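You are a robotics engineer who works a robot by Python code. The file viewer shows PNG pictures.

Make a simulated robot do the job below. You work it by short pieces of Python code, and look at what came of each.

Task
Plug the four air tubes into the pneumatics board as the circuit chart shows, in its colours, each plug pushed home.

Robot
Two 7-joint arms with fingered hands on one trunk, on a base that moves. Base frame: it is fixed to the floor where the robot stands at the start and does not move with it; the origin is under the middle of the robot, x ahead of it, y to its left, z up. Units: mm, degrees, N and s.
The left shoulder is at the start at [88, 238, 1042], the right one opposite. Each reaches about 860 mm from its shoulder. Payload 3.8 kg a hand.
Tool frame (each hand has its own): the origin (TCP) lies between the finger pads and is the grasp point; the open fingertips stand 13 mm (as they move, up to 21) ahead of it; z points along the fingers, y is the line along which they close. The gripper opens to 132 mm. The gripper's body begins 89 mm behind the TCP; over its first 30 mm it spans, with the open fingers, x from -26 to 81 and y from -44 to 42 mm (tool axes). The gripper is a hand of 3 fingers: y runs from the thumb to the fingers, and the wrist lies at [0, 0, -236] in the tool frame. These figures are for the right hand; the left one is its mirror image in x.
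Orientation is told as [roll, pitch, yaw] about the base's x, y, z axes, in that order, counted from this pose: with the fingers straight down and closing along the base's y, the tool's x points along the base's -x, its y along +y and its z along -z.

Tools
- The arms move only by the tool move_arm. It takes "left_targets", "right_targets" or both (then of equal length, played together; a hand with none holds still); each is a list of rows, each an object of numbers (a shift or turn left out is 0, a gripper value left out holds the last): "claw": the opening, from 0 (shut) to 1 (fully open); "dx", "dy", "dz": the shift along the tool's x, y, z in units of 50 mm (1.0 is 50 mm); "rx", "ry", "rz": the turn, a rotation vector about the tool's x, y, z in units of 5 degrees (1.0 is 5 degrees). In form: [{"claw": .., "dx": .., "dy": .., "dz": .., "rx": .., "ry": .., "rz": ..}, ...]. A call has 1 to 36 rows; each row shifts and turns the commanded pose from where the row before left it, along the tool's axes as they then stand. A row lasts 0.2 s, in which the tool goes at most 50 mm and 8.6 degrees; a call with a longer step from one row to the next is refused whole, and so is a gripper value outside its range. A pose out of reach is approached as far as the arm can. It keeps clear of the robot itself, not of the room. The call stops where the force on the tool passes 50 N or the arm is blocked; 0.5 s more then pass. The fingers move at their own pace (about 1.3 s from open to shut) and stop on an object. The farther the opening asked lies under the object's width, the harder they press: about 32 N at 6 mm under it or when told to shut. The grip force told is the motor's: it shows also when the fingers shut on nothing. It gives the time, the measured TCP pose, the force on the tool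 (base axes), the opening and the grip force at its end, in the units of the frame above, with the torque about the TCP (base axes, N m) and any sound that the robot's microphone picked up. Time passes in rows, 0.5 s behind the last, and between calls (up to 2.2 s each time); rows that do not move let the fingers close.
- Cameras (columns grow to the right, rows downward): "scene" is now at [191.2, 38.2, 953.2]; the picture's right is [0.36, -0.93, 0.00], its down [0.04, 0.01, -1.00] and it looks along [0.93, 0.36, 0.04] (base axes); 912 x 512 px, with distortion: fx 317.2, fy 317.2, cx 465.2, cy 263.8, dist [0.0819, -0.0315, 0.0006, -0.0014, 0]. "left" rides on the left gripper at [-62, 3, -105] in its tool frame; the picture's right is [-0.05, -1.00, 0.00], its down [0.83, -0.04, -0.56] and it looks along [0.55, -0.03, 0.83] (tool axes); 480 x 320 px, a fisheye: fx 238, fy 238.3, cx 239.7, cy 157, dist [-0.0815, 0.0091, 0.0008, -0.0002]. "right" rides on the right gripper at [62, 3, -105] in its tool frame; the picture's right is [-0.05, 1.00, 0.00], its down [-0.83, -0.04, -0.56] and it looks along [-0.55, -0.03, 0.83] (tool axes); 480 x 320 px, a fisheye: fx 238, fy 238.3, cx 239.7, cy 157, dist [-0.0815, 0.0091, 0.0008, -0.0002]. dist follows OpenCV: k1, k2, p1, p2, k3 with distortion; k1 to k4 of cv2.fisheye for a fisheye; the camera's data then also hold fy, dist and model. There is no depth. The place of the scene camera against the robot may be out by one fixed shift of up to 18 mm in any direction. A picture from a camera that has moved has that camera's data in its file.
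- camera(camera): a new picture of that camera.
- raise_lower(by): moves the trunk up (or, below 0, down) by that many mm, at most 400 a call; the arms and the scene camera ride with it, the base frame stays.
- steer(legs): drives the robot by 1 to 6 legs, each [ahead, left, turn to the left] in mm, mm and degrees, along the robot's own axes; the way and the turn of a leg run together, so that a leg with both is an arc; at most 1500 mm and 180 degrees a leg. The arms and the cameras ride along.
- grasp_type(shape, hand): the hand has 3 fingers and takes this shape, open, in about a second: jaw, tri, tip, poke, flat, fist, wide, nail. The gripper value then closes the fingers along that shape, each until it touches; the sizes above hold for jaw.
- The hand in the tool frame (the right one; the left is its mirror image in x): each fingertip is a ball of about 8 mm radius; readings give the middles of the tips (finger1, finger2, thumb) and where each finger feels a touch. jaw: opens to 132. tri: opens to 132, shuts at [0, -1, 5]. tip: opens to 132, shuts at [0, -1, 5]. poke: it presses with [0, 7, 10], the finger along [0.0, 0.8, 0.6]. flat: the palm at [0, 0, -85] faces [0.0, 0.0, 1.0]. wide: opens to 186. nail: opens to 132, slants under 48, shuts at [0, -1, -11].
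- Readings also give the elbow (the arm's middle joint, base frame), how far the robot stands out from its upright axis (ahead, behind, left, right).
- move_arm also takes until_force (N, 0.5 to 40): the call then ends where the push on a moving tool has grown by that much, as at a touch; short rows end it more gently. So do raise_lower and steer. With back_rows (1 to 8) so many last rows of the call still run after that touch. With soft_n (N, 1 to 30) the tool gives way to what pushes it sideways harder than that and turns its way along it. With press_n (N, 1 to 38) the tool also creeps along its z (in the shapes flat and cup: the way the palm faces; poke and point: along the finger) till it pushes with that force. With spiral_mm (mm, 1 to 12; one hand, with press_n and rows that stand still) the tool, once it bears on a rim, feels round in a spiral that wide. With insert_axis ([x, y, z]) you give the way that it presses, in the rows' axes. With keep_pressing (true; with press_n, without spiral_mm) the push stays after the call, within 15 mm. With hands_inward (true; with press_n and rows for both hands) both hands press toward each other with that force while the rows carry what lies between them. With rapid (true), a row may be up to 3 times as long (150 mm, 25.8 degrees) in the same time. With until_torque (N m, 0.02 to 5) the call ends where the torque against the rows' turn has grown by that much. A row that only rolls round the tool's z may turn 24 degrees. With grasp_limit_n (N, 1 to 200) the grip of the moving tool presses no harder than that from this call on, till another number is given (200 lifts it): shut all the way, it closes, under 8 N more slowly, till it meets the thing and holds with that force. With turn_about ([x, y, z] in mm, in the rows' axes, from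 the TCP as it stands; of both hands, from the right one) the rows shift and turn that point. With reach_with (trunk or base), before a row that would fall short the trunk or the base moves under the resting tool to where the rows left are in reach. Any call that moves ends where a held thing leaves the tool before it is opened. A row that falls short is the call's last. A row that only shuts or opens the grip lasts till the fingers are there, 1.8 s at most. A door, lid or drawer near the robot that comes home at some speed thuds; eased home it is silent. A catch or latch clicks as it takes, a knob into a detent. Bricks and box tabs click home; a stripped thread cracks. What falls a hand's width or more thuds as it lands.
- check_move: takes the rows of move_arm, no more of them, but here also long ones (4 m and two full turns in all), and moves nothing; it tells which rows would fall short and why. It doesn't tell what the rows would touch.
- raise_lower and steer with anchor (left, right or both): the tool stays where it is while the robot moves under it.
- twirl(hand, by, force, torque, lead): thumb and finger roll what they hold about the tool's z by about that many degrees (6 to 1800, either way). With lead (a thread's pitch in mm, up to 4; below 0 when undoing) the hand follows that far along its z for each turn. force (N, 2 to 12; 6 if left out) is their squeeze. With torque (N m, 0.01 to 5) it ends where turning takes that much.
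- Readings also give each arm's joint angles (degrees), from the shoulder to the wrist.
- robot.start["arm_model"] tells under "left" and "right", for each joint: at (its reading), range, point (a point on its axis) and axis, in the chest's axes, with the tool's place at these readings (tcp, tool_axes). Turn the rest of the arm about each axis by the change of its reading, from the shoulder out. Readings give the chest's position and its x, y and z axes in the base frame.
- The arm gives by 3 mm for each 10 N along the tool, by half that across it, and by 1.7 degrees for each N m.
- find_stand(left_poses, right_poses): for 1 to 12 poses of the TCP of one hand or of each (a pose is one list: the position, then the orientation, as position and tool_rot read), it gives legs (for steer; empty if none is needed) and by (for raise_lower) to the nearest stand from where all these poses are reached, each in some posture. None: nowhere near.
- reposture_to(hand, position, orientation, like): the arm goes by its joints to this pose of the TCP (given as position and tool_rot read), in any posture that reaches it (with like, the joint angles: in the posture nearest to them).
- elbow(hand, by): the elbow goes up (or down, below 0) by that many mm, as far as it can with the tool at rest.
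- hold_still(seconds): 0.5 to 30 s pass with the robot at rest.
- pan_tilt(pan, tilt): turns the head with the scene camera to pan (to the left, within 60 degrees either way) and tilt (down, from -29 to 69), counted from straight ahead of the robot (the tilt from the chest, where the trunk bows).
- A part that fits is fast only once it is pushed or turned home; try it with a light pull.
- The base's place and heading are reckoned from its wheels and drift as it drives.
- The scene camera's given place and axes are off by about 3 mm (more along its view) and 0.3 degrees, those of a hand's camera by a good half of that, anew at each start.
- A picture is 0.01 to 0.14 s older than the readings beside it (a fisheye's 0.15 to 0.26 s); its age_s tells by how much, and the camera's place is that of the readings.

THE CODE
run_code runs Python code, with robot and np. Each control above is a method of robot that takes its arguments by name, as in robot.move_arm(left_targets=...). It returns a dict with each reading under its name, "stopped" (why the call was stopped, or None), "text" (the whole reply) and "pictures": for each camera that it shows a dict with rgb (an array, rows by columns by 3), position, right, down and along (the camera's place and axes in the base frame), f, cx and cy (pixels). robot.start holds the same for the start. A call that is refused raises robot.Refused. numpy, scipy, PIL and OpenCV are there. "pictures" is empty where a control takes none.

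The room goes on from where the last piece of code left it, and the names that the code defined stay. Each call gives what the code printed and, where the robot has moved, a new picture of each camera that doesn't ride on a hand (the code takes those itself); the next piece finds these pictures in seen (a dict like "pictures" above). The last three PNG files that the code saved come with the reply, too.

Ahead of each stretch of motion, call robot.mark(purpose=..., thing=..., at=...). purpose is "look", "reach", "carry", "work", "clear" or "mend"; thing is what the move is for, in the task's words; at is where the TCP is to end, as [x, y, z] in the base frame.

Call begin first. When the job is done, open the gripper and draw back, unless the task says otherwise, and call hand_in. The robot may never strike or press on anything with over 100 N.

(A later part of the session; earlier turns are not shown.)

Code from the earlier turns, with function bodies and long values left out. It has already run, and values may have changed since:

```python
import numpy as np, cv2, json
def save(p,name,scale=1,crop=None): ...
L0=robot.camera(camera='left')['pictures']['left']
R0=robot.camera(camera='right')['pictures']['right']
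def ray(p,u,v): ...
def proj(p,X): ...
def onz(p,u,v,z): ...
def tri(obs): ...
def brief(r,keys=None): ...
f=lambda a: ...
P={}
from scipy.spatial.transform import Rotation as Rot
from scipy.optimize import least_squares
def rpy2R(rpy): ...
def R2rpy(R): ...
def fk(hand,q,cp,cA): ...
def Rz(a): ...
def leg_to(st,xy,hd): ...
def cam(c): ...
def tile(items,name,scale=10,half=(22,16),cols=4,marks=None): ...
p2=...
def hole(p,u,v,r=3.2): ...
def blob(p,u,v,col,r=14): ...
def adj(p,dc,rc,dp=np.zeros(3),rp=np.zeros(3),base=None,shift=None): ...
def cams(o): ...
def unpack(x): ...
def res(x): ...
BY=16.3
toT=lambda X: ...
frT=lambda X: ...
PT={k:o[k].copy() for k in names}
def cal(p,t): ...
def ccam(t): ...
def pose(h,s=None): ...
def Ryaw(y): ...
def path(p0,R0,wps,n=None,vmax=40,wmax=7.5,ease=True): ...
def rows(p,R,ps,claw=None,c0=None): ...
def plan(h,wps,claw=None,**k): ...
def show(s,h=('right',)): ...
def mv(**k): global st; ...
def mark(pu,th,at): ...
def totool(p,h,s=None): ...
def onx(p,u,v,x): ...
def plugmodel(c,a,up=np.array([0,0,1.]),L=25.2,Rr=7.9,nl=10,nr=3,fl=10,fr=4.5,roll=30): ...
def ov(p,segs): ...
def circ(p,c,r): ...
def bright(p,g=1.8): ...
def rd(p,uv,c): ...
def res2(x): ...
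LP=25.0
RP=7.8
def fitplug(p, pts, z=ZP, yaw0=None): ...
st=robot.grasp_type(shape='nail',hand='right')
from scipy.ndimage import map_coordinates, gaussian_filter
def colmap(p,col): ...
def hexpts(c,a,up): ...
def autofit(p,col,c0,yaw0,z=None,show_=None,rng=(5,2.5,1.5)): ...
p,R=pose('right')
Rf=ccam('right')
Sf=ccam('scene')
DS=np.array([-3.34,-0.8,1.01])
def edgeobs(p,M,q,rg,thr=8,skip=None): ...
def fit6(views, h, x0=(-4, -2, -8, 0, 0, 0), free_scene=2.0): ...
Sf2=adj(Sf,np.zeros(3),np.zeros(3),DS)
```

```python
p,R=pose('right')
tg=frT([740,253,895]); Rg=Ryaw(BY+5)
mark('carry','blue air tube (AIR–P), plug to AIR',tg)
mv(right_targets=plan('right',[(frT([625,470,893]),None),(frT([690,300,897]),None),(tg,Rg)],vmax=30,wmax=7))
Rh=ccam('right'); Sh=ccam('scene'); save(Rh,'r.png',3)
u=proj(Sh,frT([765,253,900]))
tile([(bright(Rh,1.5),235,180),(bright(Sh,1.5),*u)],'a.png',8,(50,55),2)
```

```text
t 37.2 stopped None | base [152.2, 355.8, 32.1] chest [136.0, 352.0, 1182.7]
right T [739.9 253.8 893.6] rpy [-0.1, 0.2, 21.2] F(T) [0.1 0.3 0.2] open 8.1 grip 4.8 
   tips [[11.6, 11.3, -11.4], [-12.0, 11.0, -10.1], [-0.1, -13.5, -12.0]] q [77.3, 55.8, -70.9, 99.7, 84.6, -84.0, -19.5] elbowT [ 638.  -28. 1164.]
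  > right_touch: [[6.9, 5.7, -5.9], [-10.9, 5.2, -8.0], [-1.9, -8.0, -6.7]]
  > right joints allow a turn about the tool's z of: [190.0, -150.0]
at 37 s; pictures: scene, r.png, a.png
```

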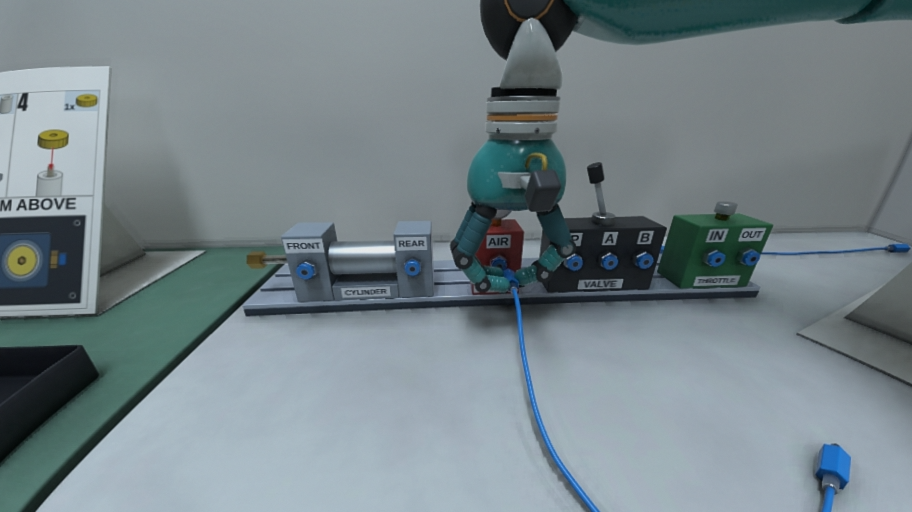

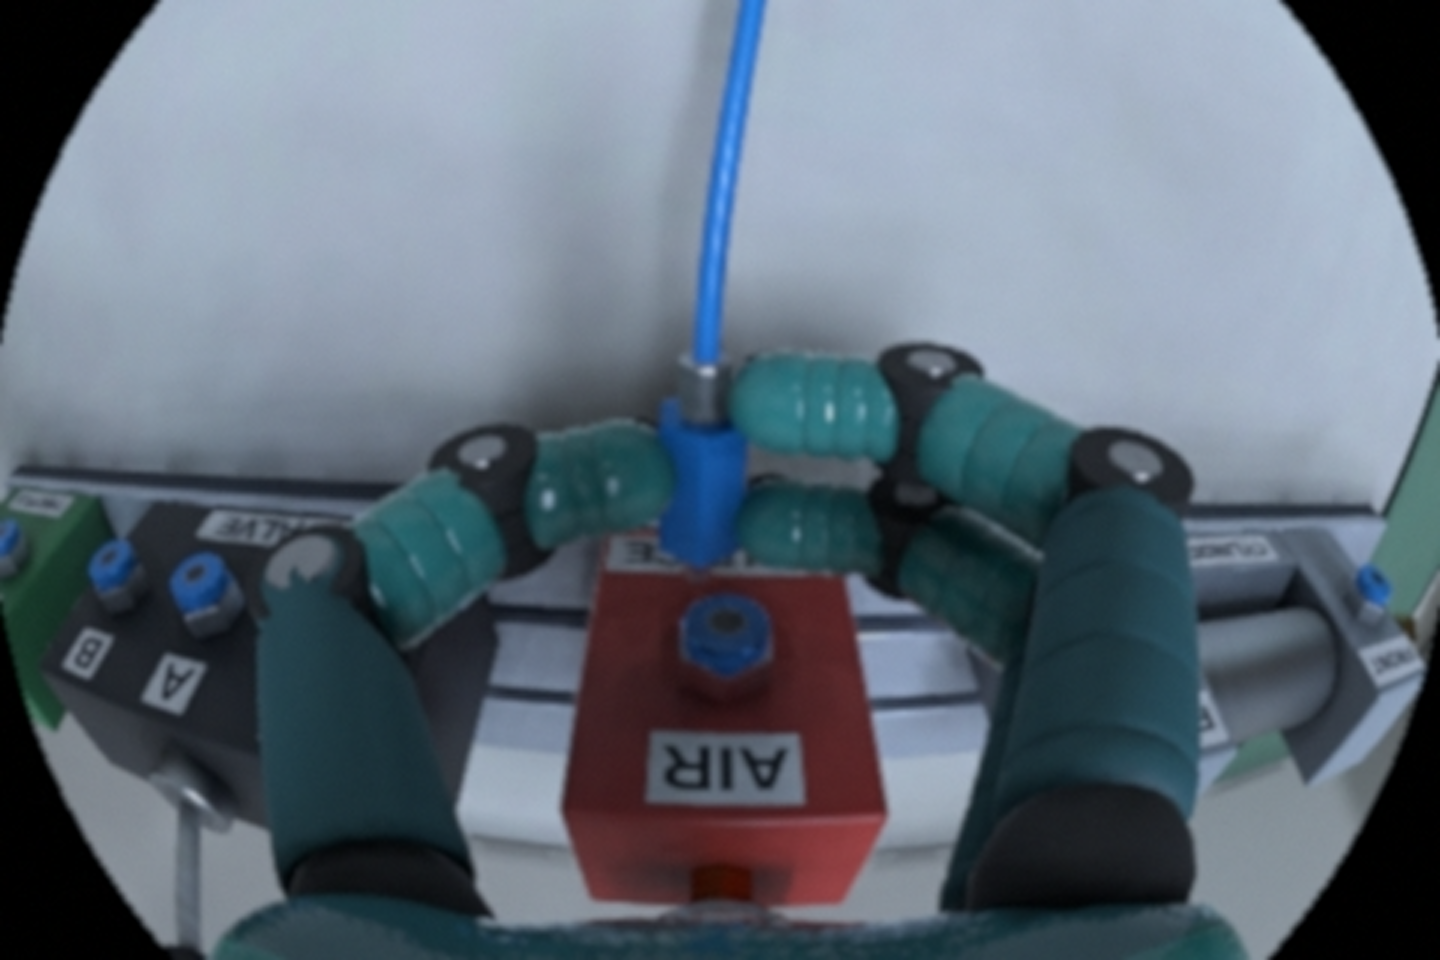

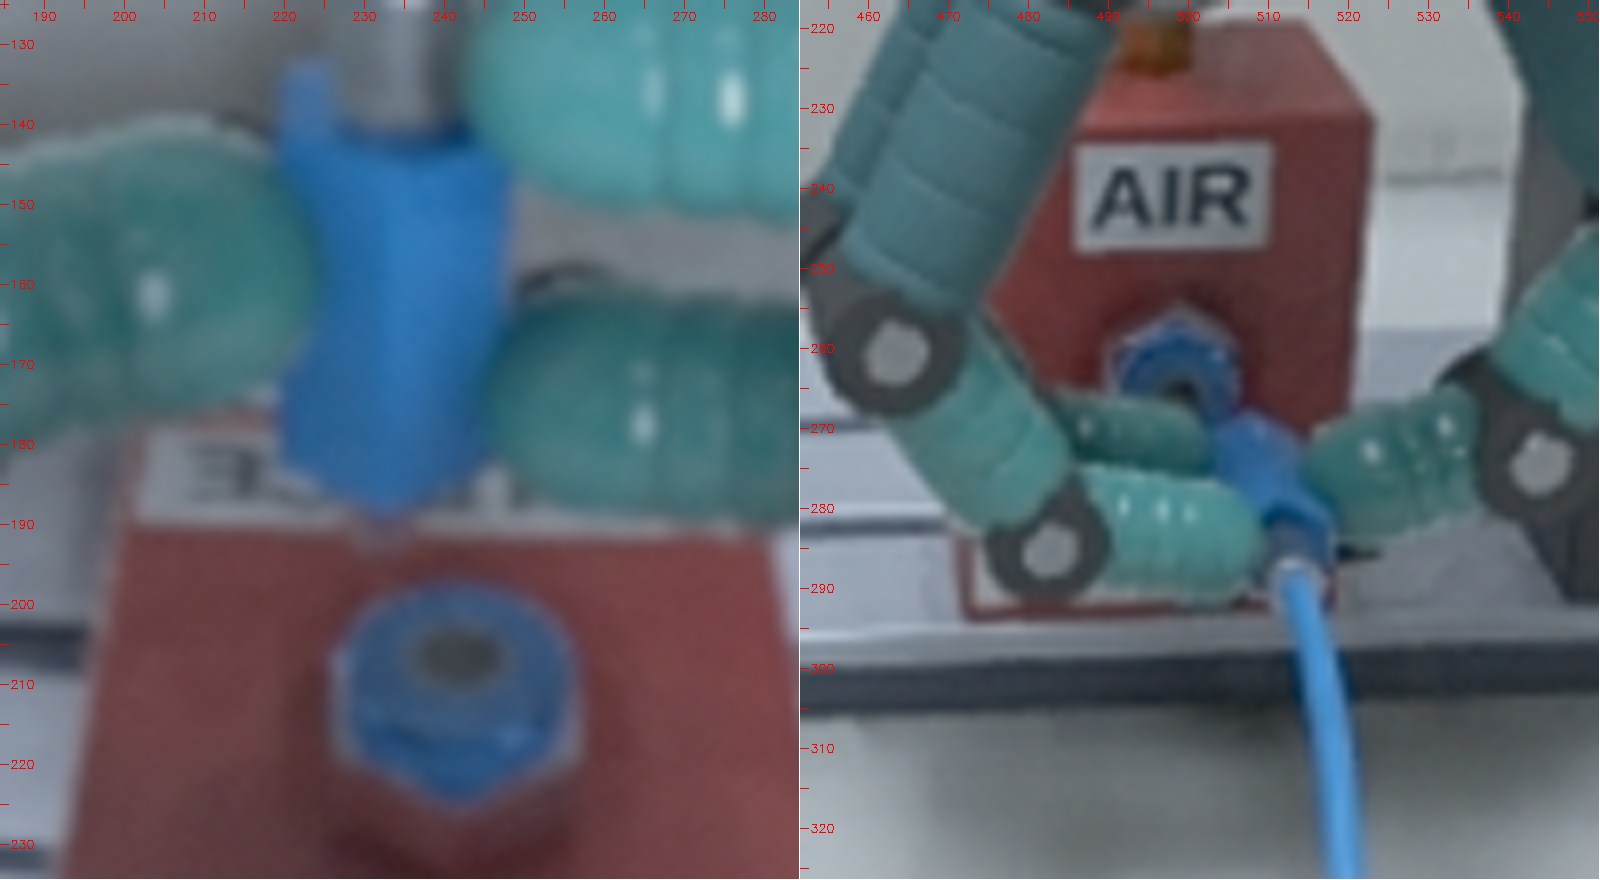

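```python
tile([(bright(Rh,1.5),234,128),(bright(Rh,1.5),233,186),(bright(Rh,1.5),241,208),(bright(Rh,1.5),66,193),(bright(Rh,1.5),36,188),(bright(Rh,1.5),458,195),(bright(Sh,1.5),511,279),(bright(Sh,1.5),499,265)],'a.png',11,(19,19),4)
```

```text
at 37 s; pictures: a.png
```

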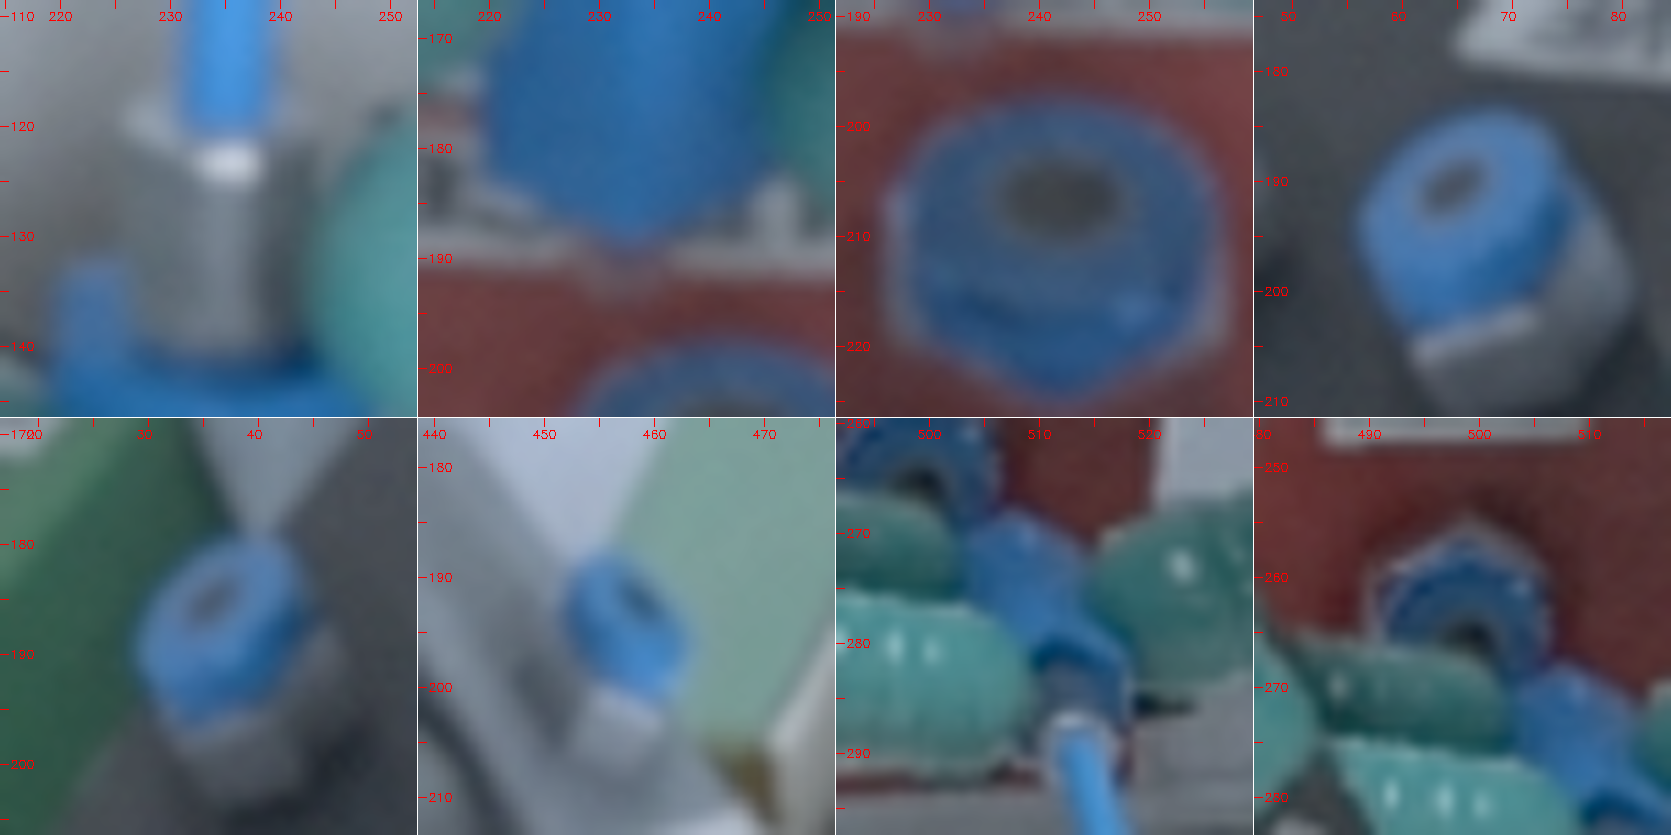

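```python
PORT={k:PT[k].copy() for k in P}
def joint(h,Hc,Sc_,portsH,portsS,plugH,plugS,caps=(),x0=(-5,-2,-7,3,0,0),zprior=None,ret=False):
    t,R=pose(h); sg=-1 if h=='right' else 1; c0=np.mean(list(PORT.values()),0)
    cp0=[tri([(Hc,*a),(Sc_,*b)])[0] for a,b in caps]
    def geo(x):
        Q=R@Rot.from_euler('zyx',x[3:6],degrees=True).as_matrix(); return t+R@x[:3],Q@[sg,0,0],Q@[0,0,-1],Q@[0,1,0]
    def port(x,k): return c0+Rz(x[9])@(PORT[k]-c0)*(1+x[16]/100)+x[6:9]
    def pt(x,key):
        c,a,up,n=geo(x)
        if key=='fer': return c-a*(LP/2+x[17])
        s,an=key; return c+a*s*LP/2+RP*(n*np.cos(np.radians(an))+up*np.sin(np.radians(an)))
    def rs(x):
        S=adj(Sc_,np.zeros(3),np.zeros(3),x[10:13],x[13:16]); r=[]
        for p,d,s in((Hc,portsH,0.4),(S,portsS,0.3)):
            for k,uv in d.items(): r+=list((proj(p,port(x,k))-uv)/(s*(1+np.hypot(uv[0]-p['cx'],uv[1]-p['cy'])/250)))
        for p,d in((Hc,plugH),(S,plugS)):
            for k,uv in d.items(): r+=list((proj(p,pt(x,k))-uv)/0.5)
        for i,(a,b) in enumerate(caps):
            X=x[18+3*i:21+3*i]; r+=list((proj(Hc,X)-a)/0.6)+list((proj(S,X)-b)/0.5)
        r+=list(x[6:9]/4)+[x[9]/0.5]+list(x[10:13]/4)+list(x[13:16]/0.2)+[x[16]/0.7,(x[17]-8.5)/0.7,x[4]/6,x[5]/15]
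        if zprior: r+=[(x[2]-zprior[0])/zprior[1]]
        return np.array(r)
    s=least_squares(rs,np.r_[x0,np.zeros(11),8.5,np.ravel(cp0)],loss='soft_l1'); x=s.x; cov=np.linalg.inv(s.jac.T@s.jac); sd=np.sqrt(np.diag(cov))
    print('cost %.1f n %d'%(s.cost,len(s.fun)),'plug(tool)',x[:6],'sd',sd[:6],'\n board',x[6:10],sd[6:10],'scene',x[10:16],'scale,fer',x[16:18])
    c,a,up,n=geo(x); print(' plug T',toT(c),'axis T',toT(a),'yaw %.1f pitch %.1f'%(np.degrees(np.arctan2(toT(a)[1],toT(a)[0])),np.degrees(np.arcsin(a[2]))))
    if caps: print(' caps tool',[(R.T@(X-t)).round(1) for X in x[18:].reshape(-1,3)])
    return c,a,{k:port(x,k) for k in PORT},x
pS={k:hole(Sh,*p2[k],4.5) for k in('FRONT','REAR','A','B','IN','OUT')}
c,a,PN,x=joint('right',Rh,Sh,{'AIR':(241.8,206.5),'A':(64.7,190.5),'B':(35.5,184.8),'FRONT':(458.6,192.2)},pS,
 {(1,90):(232.7,188.6),(1,150):(219.7,183),(1,30):(245,183),(-1,90):(235,146),(-1,210):(220,133),(-1,150):(219.3,142),'fer':(235.3,119.5)},
 {(1,90):(507.7,268),(1,150):(513.7,271),(1,30):(503,271.5),(-1,90):(513,278.3),(-1,150):(518.3,281.7),'fer':(513.7,289.3)},
 [((310.3,121),(482.7,285)),((377,152.7),(463.5,260.5)),((160.3,150),(544,274.5))])
print('AIR',toT(PN['AIR']),'tip',toT(c+a*22.5))
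```

```text
cost 10.7 n 72 plug(tool) [-7.   -2.49 -7.13  6.16  1.12  2.8 ] sd [0.52 0.16 0.71 0.47 0.78 1.34] 
 board [-3.33  3.08  1.64 -0.06] [0.85 0.38 0.71 0.13] scene [-3.65  4.08  0.95 -0.   -0.08 -0.09] scale,fer [0.02 9.26]
 plug T [747.09 251.97 900.71] axis T [ 1.   -0.02 -0.02] yaw -1.3 pitch -1.0
 caps tool [array([ 17. ,  32.2, -16.4]), array([ 17.8,  51.2, -44.1]), array([  6.8, -34.6, -17.6])]
AIR [780.28 257.72 900.86] tip [769.58 251.46 900.31]
at 37 s; pictures: none, as the robot has not moved
```

```python
for n,p_ in(('Rh',Rh),('new',ccam('right'))):
    q=totool(p_,'right'); print(n,q['position'],q['right'],q['down'],q['along'],p_['age_s'])
Rt=totool(Rh,'right'); print(onx(Rt,310.3,121,22),onx(Rt,160.3,150,10.5))
rr=robot.camera(camera='right'); print(rr.keys())
print(st['pictures'].keys())
```

```text
Rh [  59.59    4.   -105.12] [-0.05  1.   -0.  ] [-0.83 -0.05 -0.56] [-0.56 -0.03  0.83] 0.2
new [  59.59    4.   -105.12] [-0.05  1.   -0.  ] [-0.83 -0.05 -0.56] [-0.56 -0.03  0.83] 0.2
[ 22.    28.88 -26.77] [ 10.5  -31.93 -23.67]
dict_keys(['stopped', 'text', 'taken', 'pictures'])
dict_keys([])
at 37 s; pictures: none, as the robot has not moved
```

```python
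def camM(p):
    M=np.stack([p['right'],p['down'],p['along']],1); U,_,Vt=np.linalg.svd(M); return U@Vt
MOUNT={}
for h,p_ in(('right',R0),('left',L0)):
    t=np.array(robot.start[h+'_position']); R=rpy2R(robot.start[h+'_tool_rot'])
    MOUNT[h]=(R.T@(p_['position']-t),R.T@camM(p_)); print(h,MOUNT[h][0])
def pose(h,s=None):
    if s is not None: return np.array(s[h+'_position'],float),rpy2R(s[h+'_tool_rot'])
    p_=cam(h); R=camM(p_)@MOUNT[h][1].T; return p_['position']-R@MOUNT[h][0],R
p,R=pose('right'); print(toT(p),R2rpy(R),'plug in tool',R.T@(c-p),R.T@a)
AX=frT([1,0,0])
def align(h,c,a,port,gap,roll=0):
    # tool pose that puts the plug on the port axis with its nozzle tip `gap` before the port face
    p,R=pose(h); v=np.cross(a,AX); Q=Rot.from_rotvec(v/max(np.linalg.norm(v),1e-9)*np.arcsin(np.linalg.norm(v))).as_matrix()
    Q=Rot.from_rotvec(AX*np.radians(roll)).as_matrix()@Q
    return port-AX*(22.5+gap)+Q@(p-c),Q@R
tg,Rg=align('right',c,a,PN['AIR'],3.0); print(toT(tg),R2rpy(Rg))
mark('carry','blue air tube (AIR–P), plug to AIR',tg)
mv(right_targets=rows(p,R,path(p,R,[(tg,Rg)],n=3)))
Ri=ccam('right'); Si=ccam('scene'); p,R=pose('right'); print(toT(p),R2rpy(R))
tile([(bright(Ri,1.5),235,165),(bright(Si,1.5),503,272)],'a.png',9,(40,55),2)
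```

```text
right [  60.52    2.19 -105.31]
left [ -59.98    3.6  -103.8 ]
[741.26 253.6  893.54] [-0.06  0.05 21.15] plug in tool [-5.67 -2.13 -7.17] [-0.99 -0.11  0.02]
[749.03 259.22 893.59] [-0.16 -0.95 22.46]
t 38.3 stopped None | base [152.2, 355.8, 32.1] chest [136.0, 352.0, 1182.7]
right T [747.4 257.2 893.8] rpy [-0.2, -0.8, 22.3] F(T) [1.  0.1 0. ] open 8.1 grip 5.0 
   tips [[11.6, 11.3, -11.4], [-12.0, 11.0, -10.1], [-0.1, -13.5, -12.0]] q [77.8, 54.8, -71.1, 98.3, 83.7, -83.9, -20.8] elbowT [ 640.  -23. 1164.]
  > right_touch: [[6.4, 5.7, -6.2], [-11.2, 5.0, -8.8], [-1.0, -8.3, -7.5]]
  > right joints allow a turn about the tool's z of: [190.0, -150.0]
[747.15 257.28 893.36] [-0.24 -0.89 22.29]
at 38 s; pictures: scene, a.png
```

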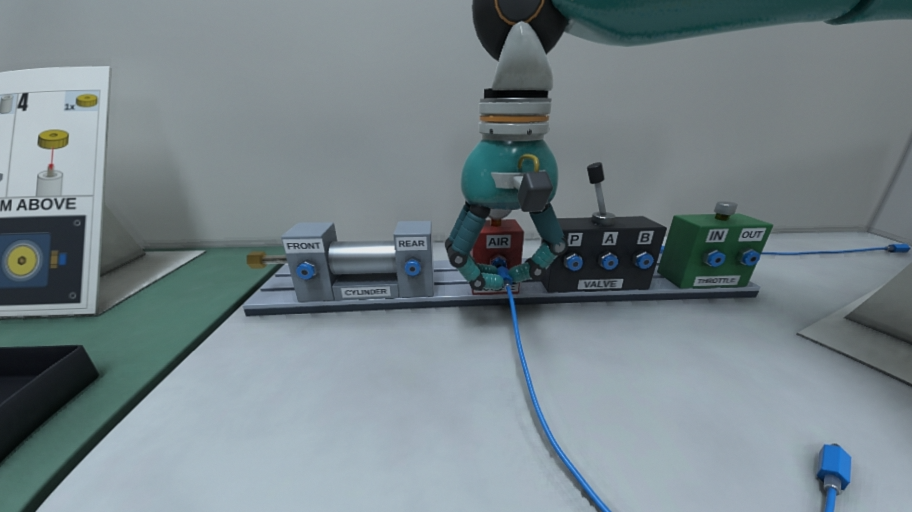

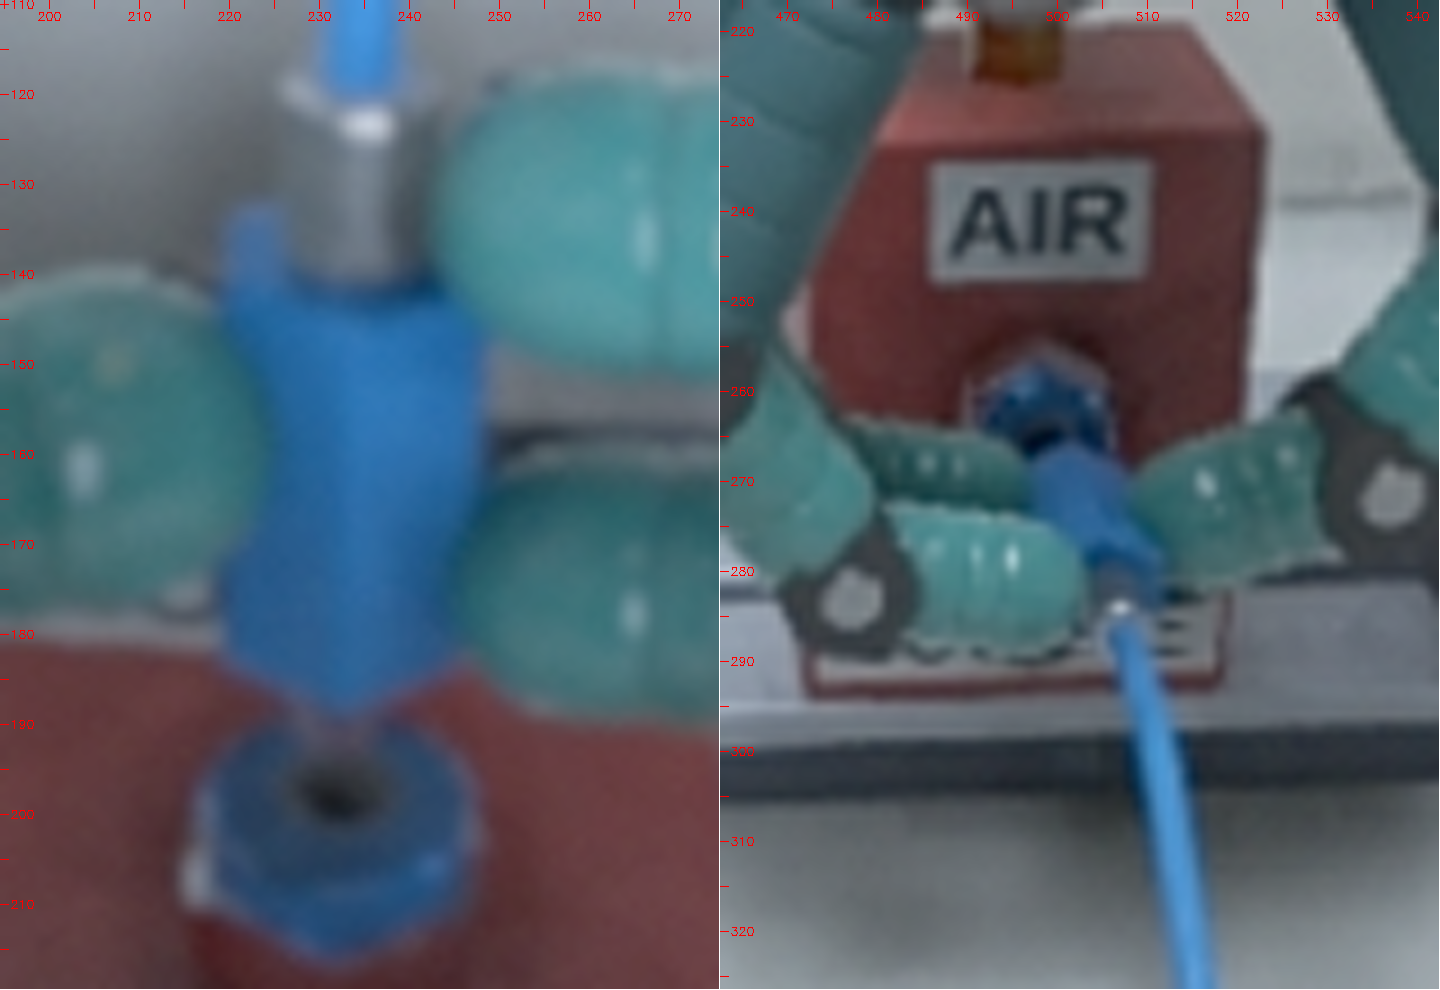

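```python
MOUNT['right']=(np.array([62,3,-105.]),MOUNT['right'][1]); MOUNT['left']=(np.array([-62,3,-105.]),MOUNT['left'][1])
def line(h,steps,d=None,**kw):
    p,R=pose(h); v=R.T@(AX if d is None else d)/50
    return [dict(dx=float(v[0]*s),dy=float(v[1]*s),dz=float(v[2]*s),**kw) for s in steps]
mark('work','blue air tube (AIR–P), plug into AIR',p+AX*13)
mv(right_targets=line('right',[1.0]*14),until_force=4)
Ri=ccam('right'); Si=ccam('scene'); p,R=pose('right'); print(toT(p),R2rpy(R))
tile([(bright(Ri,1.5),235,165),(bright(Si,1.5),503,272)],'a.png',9,(40,55),2)
```

```text
t 40.6 stopped stopped in row 9 (right hand): the force on the tool changed by as much as was asked; the commanded pose now lies on the row's line, as far along as the tool got | base [152.2, 355.8, 32.1] chest [136.0, 352.0, 1182.7]
right T [753.6 258.7 893.1] rpy [-0.2, -0.8, 22.8] F(T) [0.1 0.3 0.6] open 7.3 grip 4.8 
   tips [[11.6, 11.3, -11.4], [-12.0, 11.0, -10.1], [-0.1, -13.5, -12.0]] q [77.9, 54.4, -71.0, 97.1, 83.6, -83.9, -22.1] elbowT [ 641.  -20. 1165.]
  > right_touch: [[7.7, 6.2, -4.8], [-11.1, 4.6, -7.5], [-2.6, -8.9, -5.9]]
  > right joints allow a turn about the tool's z of: [190.0, -150.0]
  > stopped in row 9 (right hand): the force on the tool changed by as much as was asked; the commanded pose now lies on the row's line, as far along as the tool got
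[754.65 257.28 894.63] [-0.22 -1.02 22.73]
at 41 s; pictures: scene, a.png
```

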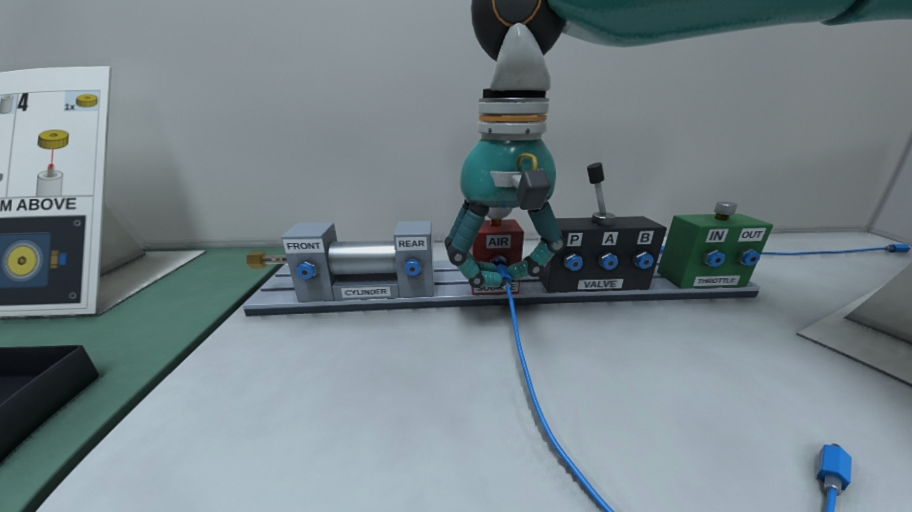

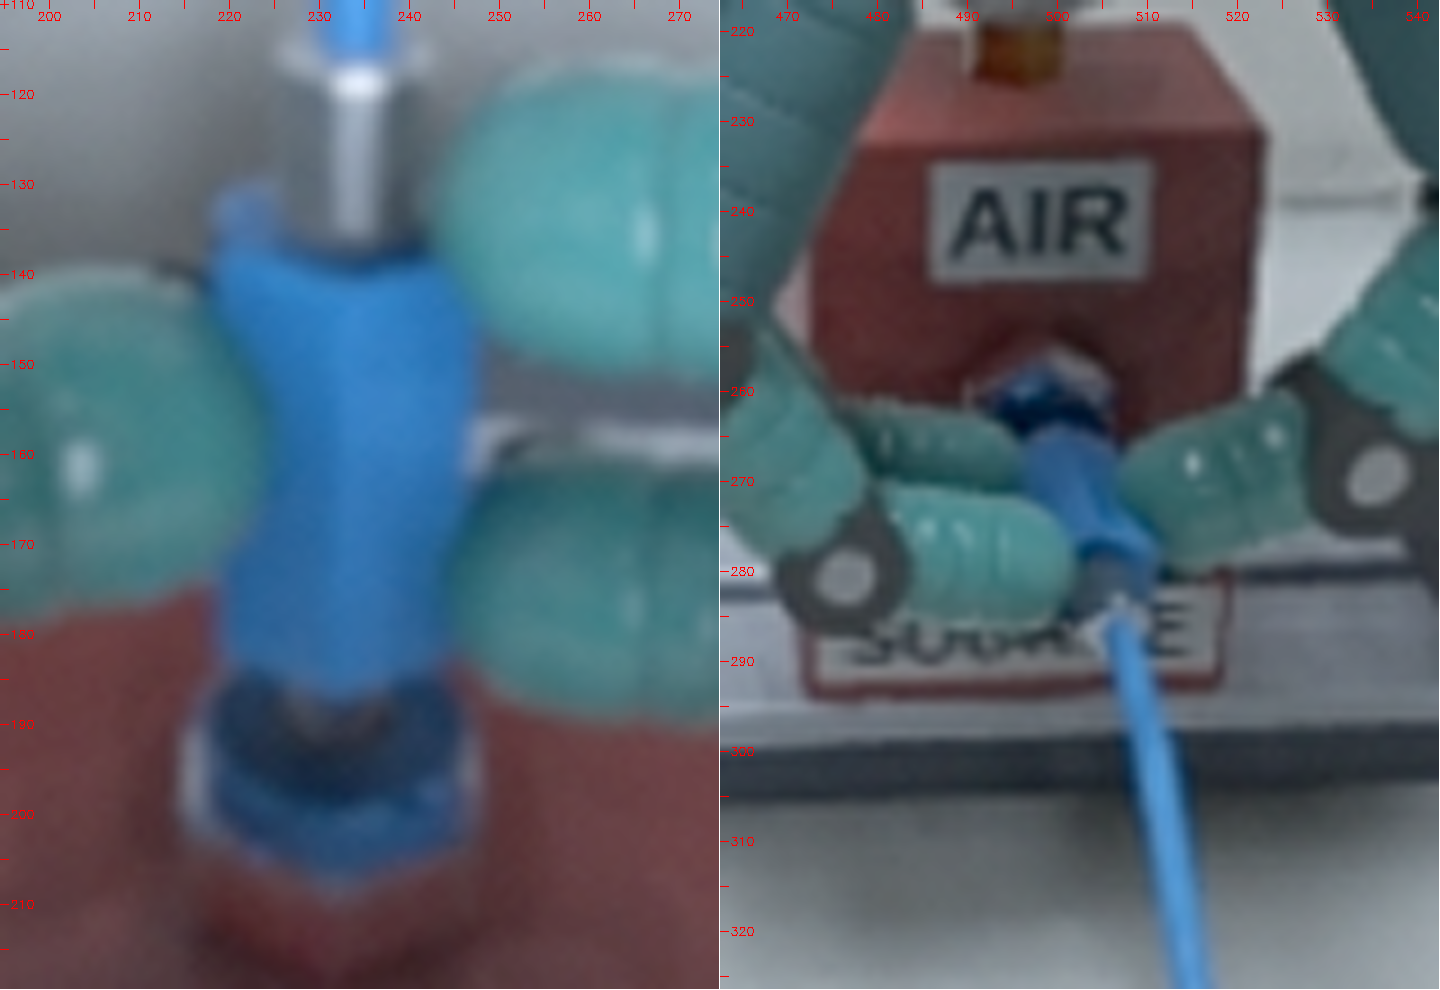

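```python
mark('work','blue air tube (AIR–P), plug into AIR',p-AX*3)
mv(right_targets=line('right',[-1.5,-1.5,0,0,0],claw=0.0),grasp_limit_n=14)
Ri=ccam('right'); Si=ccam('scene'); p,R=pose('right'); print(toT(p),R2rpy(R))
tile([(bright(Ri,1.5),235,165),(bright(Si,1.5),503,272)],'a.png',9,(40,55),2)
```

```text
t 41.6 stopped None | base [152.2, 355.8, 32.1] chest [136.0, 352.0, 1182.7]
right T [749.8 259.3 893.7] rpy [-0.2, -0.8, 22.8] F(T) [ 0.   0.7 -0.1] open 6.4 grip 14.2 
   tips [[11.6, 10.1, -10.9], [-13.2, 10.6, -10.2], [-0.1, -13.5, -12.0]] q [77.8, 54.5, -71.0, 97.7, 83.7, -84.0, -21.6] elbowT [ 641.  -20. 1165.]
  > left_mean force: [-0.21, -0.34, 0.21]
  > right_mean force: [0.3, -0.05, 0.24]
  > right_touch: [[8.5, 4.8, -4.8], [-11.7, 3.5, -8.0], [-2.2, -9.4, -6.2]]
  > right joints allow a turn about the tool's z of: [190.0, -150.0]
[752.59 258.54 893.5 ] [-0.12 -0.91 22.68]
at 42 s; pictures: scene, a.png
```

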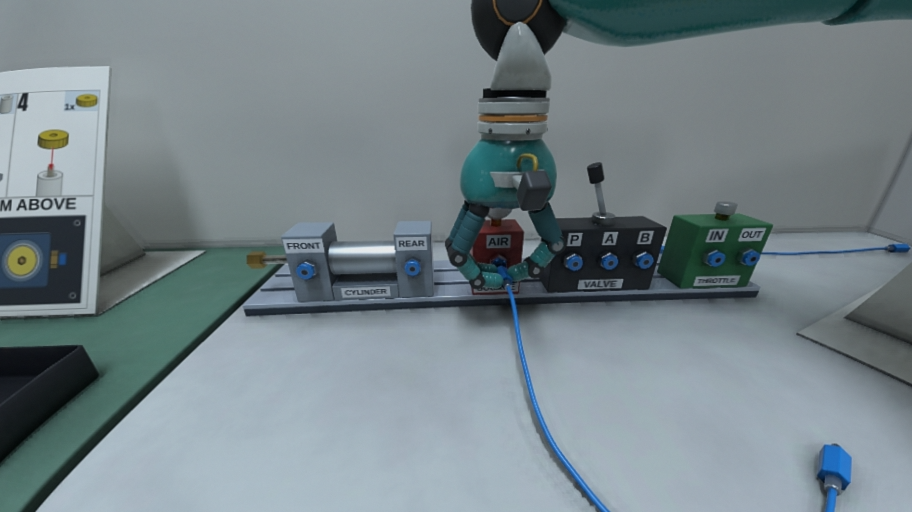

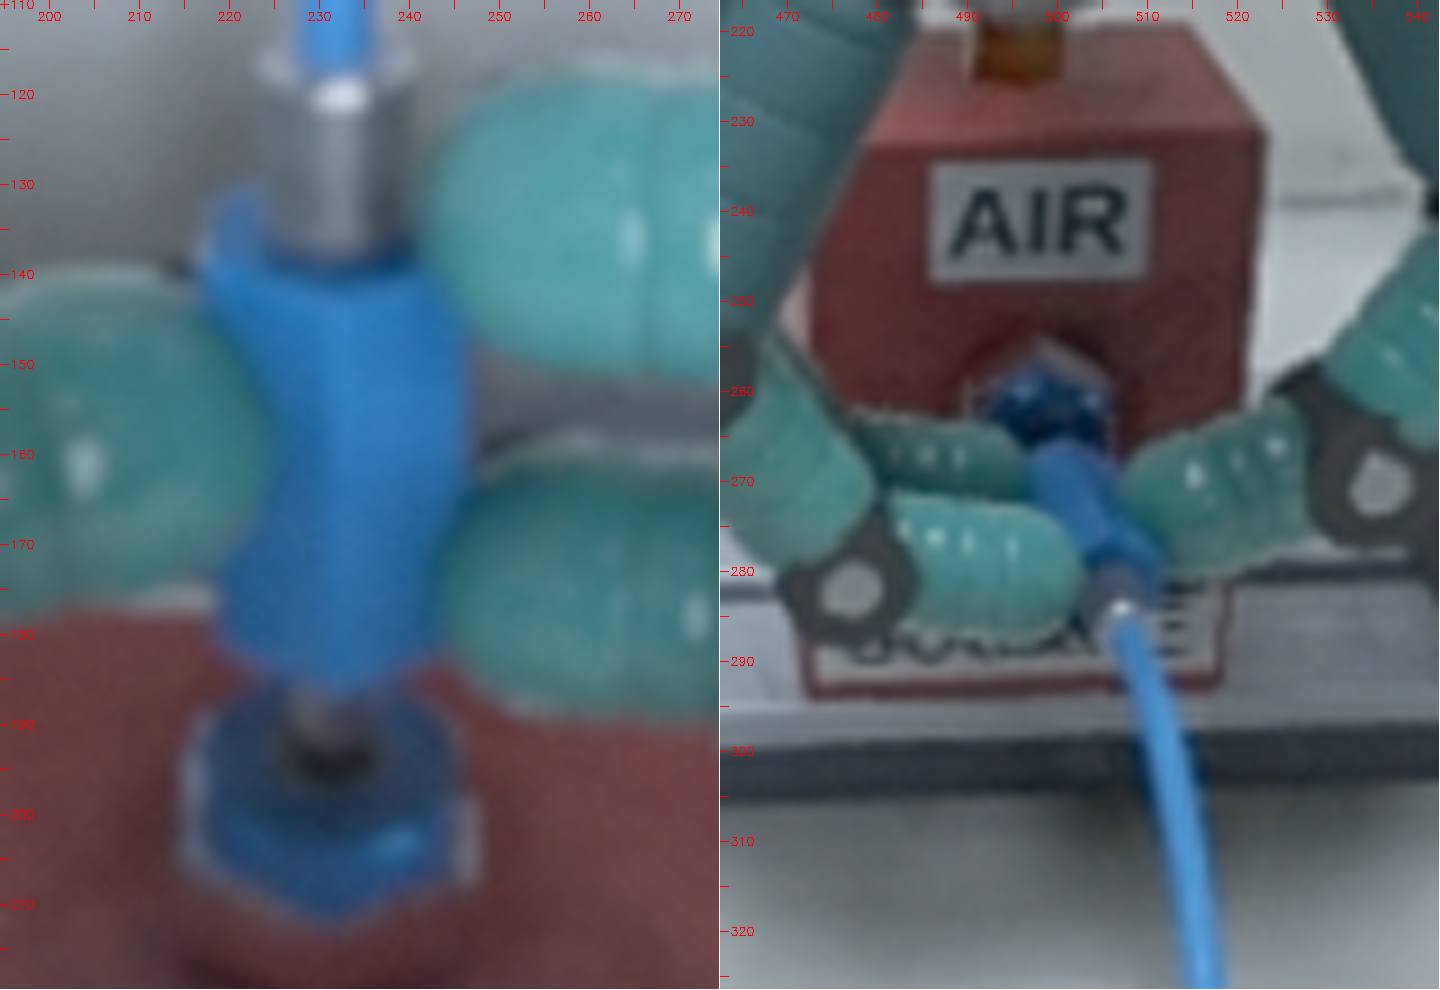

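```python
mv(right_targets=[dict(claw=0.0),dict(),dict()],grasp_limit_n=28)
Ri=ccam('right'); Si=ccam('scene'); p,R=pose('right'); print(toT(p),R2rpy(R))
def portpx(p,k): return proj(p,PN[k])
tile([(bright(Ri,1.6),232,130),(bright(Ri,1.6),232,190),(bright(Ri,1.5),*portpx(Ri,'A')),(bright(Ri,1.5),*portpx(Ri,'B')),(bright(Ri,1.5),*portpx(Ri,'FRONT')),(bright(Si,1.7),504,275),(bright(Si,1.5),470,270),(bright(Si,1.5),540,270)],'a.png',11,(19,19),4)
save(Ri,'r.png',3)
```

```text
t 42.3 stopped None | base [152.2, 355.8, 32.1] chest [136.0, 352.0, 1182.7]
right T [749.9 259.2 893.8] rpy [-0.2, -0.8, 22.8] F(T) [-0.6  0.6 -0.6] open 4.9 grip 27.7 
   tips [[11.6, 10.1, -10.9], [-13.2, 10.6, -10.2], [0.1, -13.5, -10.6]] q [77.8, 54.5, -71.0, 97.6, 83.7, -84.0, -21.6] elbowT [ 641.  -20. 1165.]
  > left_mean force: [-0.04, 0.06, 0.13]
  > right_mean force: [0.02, -0.07, -0.3]
  > right_touch: [[8.5, 5.4, -4.7], [-9.9, 3.8, -7.0], [-2.4, -8.1, -5.7]]
  > right joints allow a turn about the tool's z of: [190.0, -150.0]
[752.73 258.61 893.51] [-0.12 -0.92 22.69]
at 42 s; pictures: scene, a.png, r.png
```

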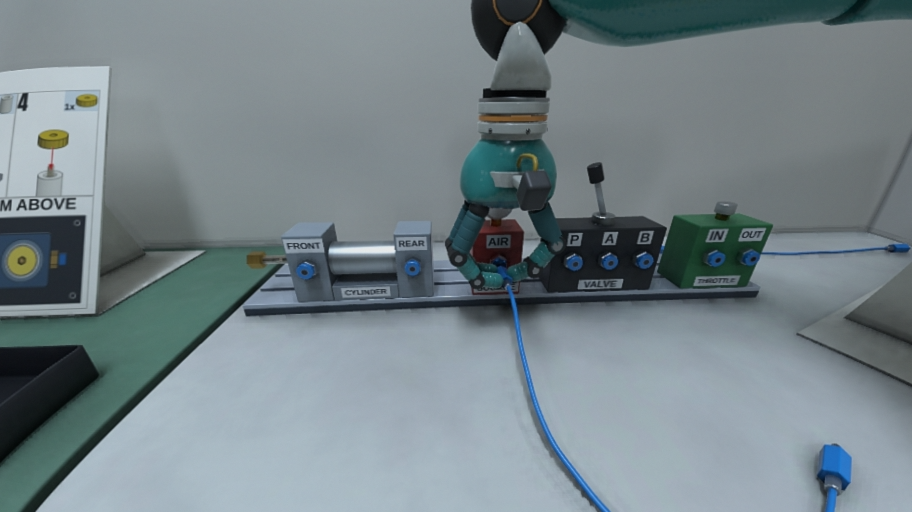

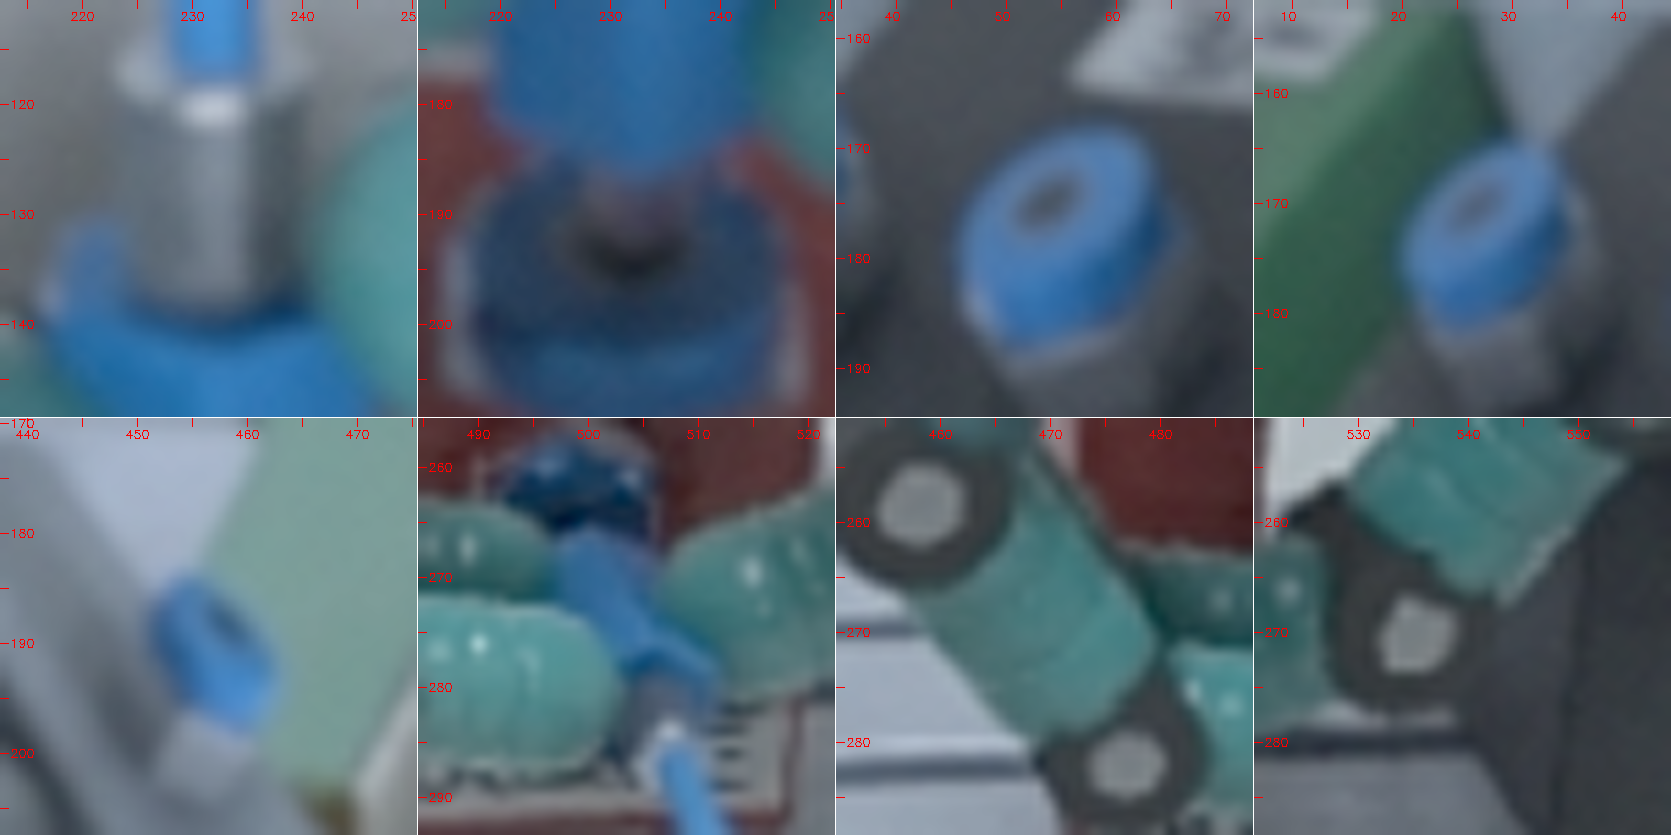

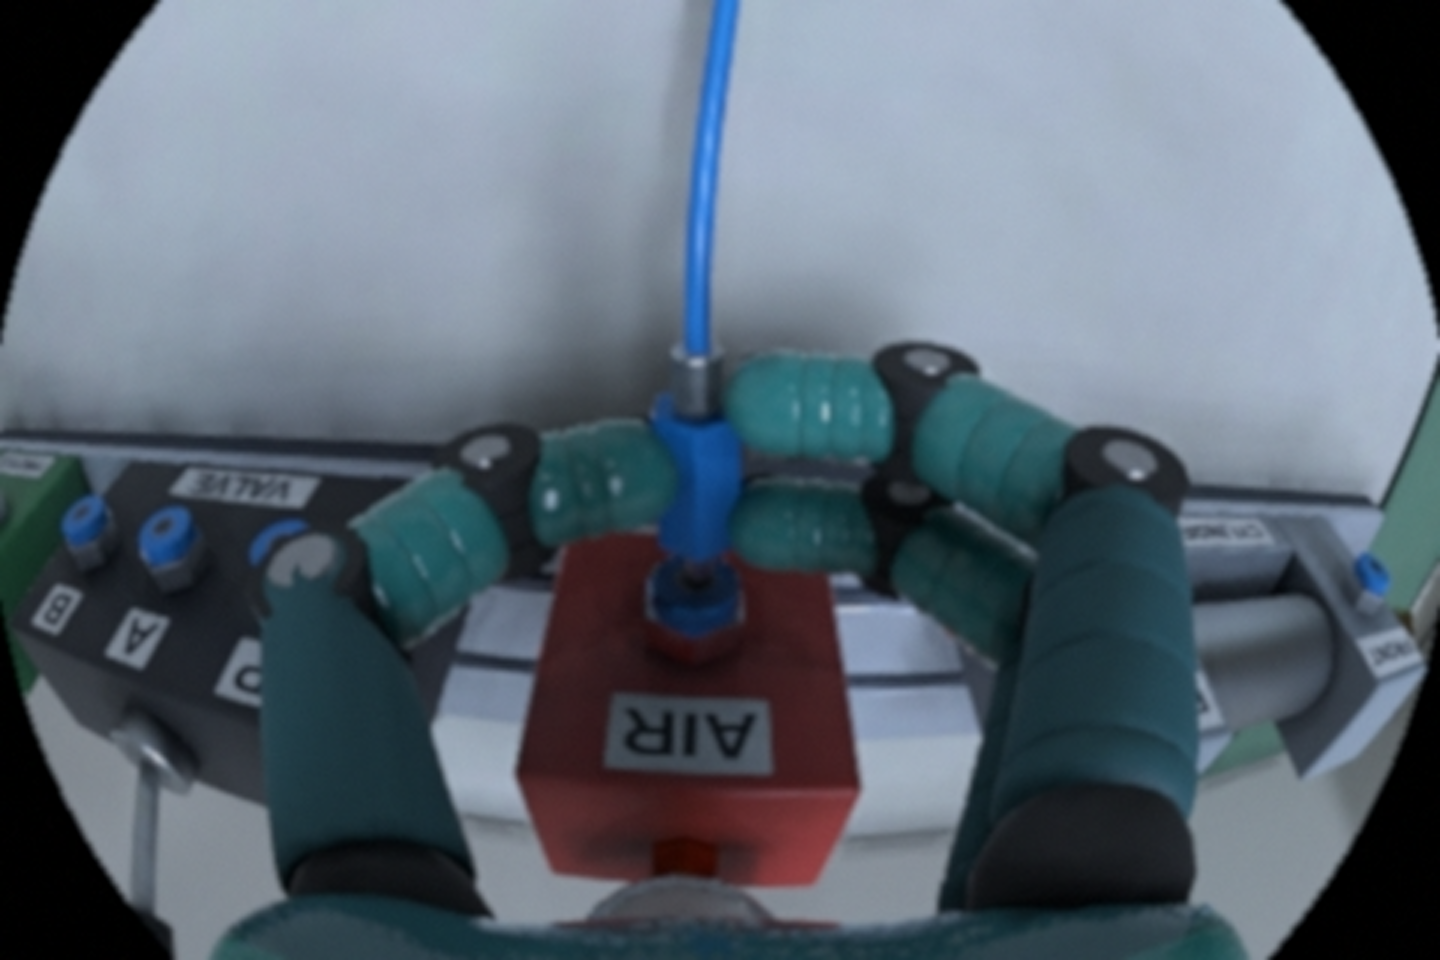

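```python
pS={k:hole(Si,*p2[k],4.5) for k in('FRONT','REAR','P','A','B','IN','OUT')}
c,a,PN,x=joint('right',Ri,Si,{'AIR':(231.3,192.8),'A':(54,174.7),'B':(27,169.7),'FRONT':(457.7,188.3)},pS,
 {(1,90):(231.7,186.5),(1,150):(218.7,181.3),(1,30):(243.5,182),(-1,90):(231,142),(-1,210):(217.7,131),(-1,150):(216,138.5),'fer':(231.7,116.3)},
 {(1,90):(501.3,265.7),(1,150):(506.5,268.7),(1,30):(497,269.5),(-1,90):(506.7,275.7),(-1,150):(511.5,278.7),'fer':(507.7,286.7)},
 [((308.3,120.3),(477,282)),((376,152.3),(458.3,258.3)),((161.5,150),(535.3,270.3))])
print('AIR',toT(PN['AIR']),'tip',toT(c+a*22.5))
```

```text
cost 15.0 n 74 plug(tool) [-3.69 -2.15 -5.61  3.94 -1.16  0.36] sd [0.53 0.2  0.76 0.59 1.05 1.4 ] 
 board [-4.01  3.23  1.48 -0.04] [0.86 0.41 0.76 0.14] scene [-3.24  3.16  0.81  0.04 -0.04  0.02] scale,fer [-0.26  9.39]
 plug T [756.54 256.89 899.18] axis T [1.   0.04 0.04] yaw 2.5 pitch 2.1
 caps tool [array([ 19.7,  32.7, -15.3]), array([ 20.8,  51.8, -43.8]), array([  9.5, -32.9, -17.3])]
AIR [779.64 257.83 900.7 ] tip [779.01 257.85 900.01]
at 42 s; pictures: none, as the robot has not moved
```

```python
tg,Rg=align('right',c,a,PN['AIR'],1.0); print(toT(tg),R2rpy(Rg))
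ps=path(p,R,[(tg,Rg)],n=2)+[(tg+AX*i,Rg) for i in range(1,15)]
mark('work','blue air tube (AIR–P), plug into AIR',tg+AX*11)
mv(right_targets=rows(p,R,ps),until_force=10)
Ri=ccam('right'); Si=ccam('scene'); p,R=pose('right'); print(toT(p),R2rpy(R))
tile([(bright(Ri,1.5),235,165),(bright(Si,1.5),503,272)],'a.png',9,(40,55),2)
```

```text
[752.2  259.72 895.17] [ 0.07  1.18 20.23]
t 45.5 stopped stopped in row 14 (right hand): the force on the tool changed by as much as was asked; the commanded pose now lies on the row's line, as far along as the tool got | base [152.3, 355.8, 32.1] chest [136.3, 351.8, 1182.2]
right T [756.3 260.  895.9] rpy [0.2, 1.0, 20.2] F(T) [-1.8  0.1  1.3] open 4.6 grip 28.5 
   tips [[11.6, 10.1, -10.9], [-13.2, 10.6, -10.2], [0.1, -13.5, -10.6]] q [77.9, 53.6, -70.3, 94.3, 85.7, -84.9, -21.8] elbowT [ 641.  -14. 1161.]
  > right_touch: [[7.9, 5.4, -4.9], [-11.5, 3.9, -6.5], [-3.1, -7.8, -5.4]]
  > right joints allow a turn about the tool's z of: [190.0, -150.0]
  > stopped in row 14 (right hand): the force on the tool changed by as much as was asked; the commanded pose now lies on the row's line, as far along as the tool got
[756.27 257.33 897.24] [ 0.18  1.09 20.13]
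at 46 s; pictures: scene, a.png
```

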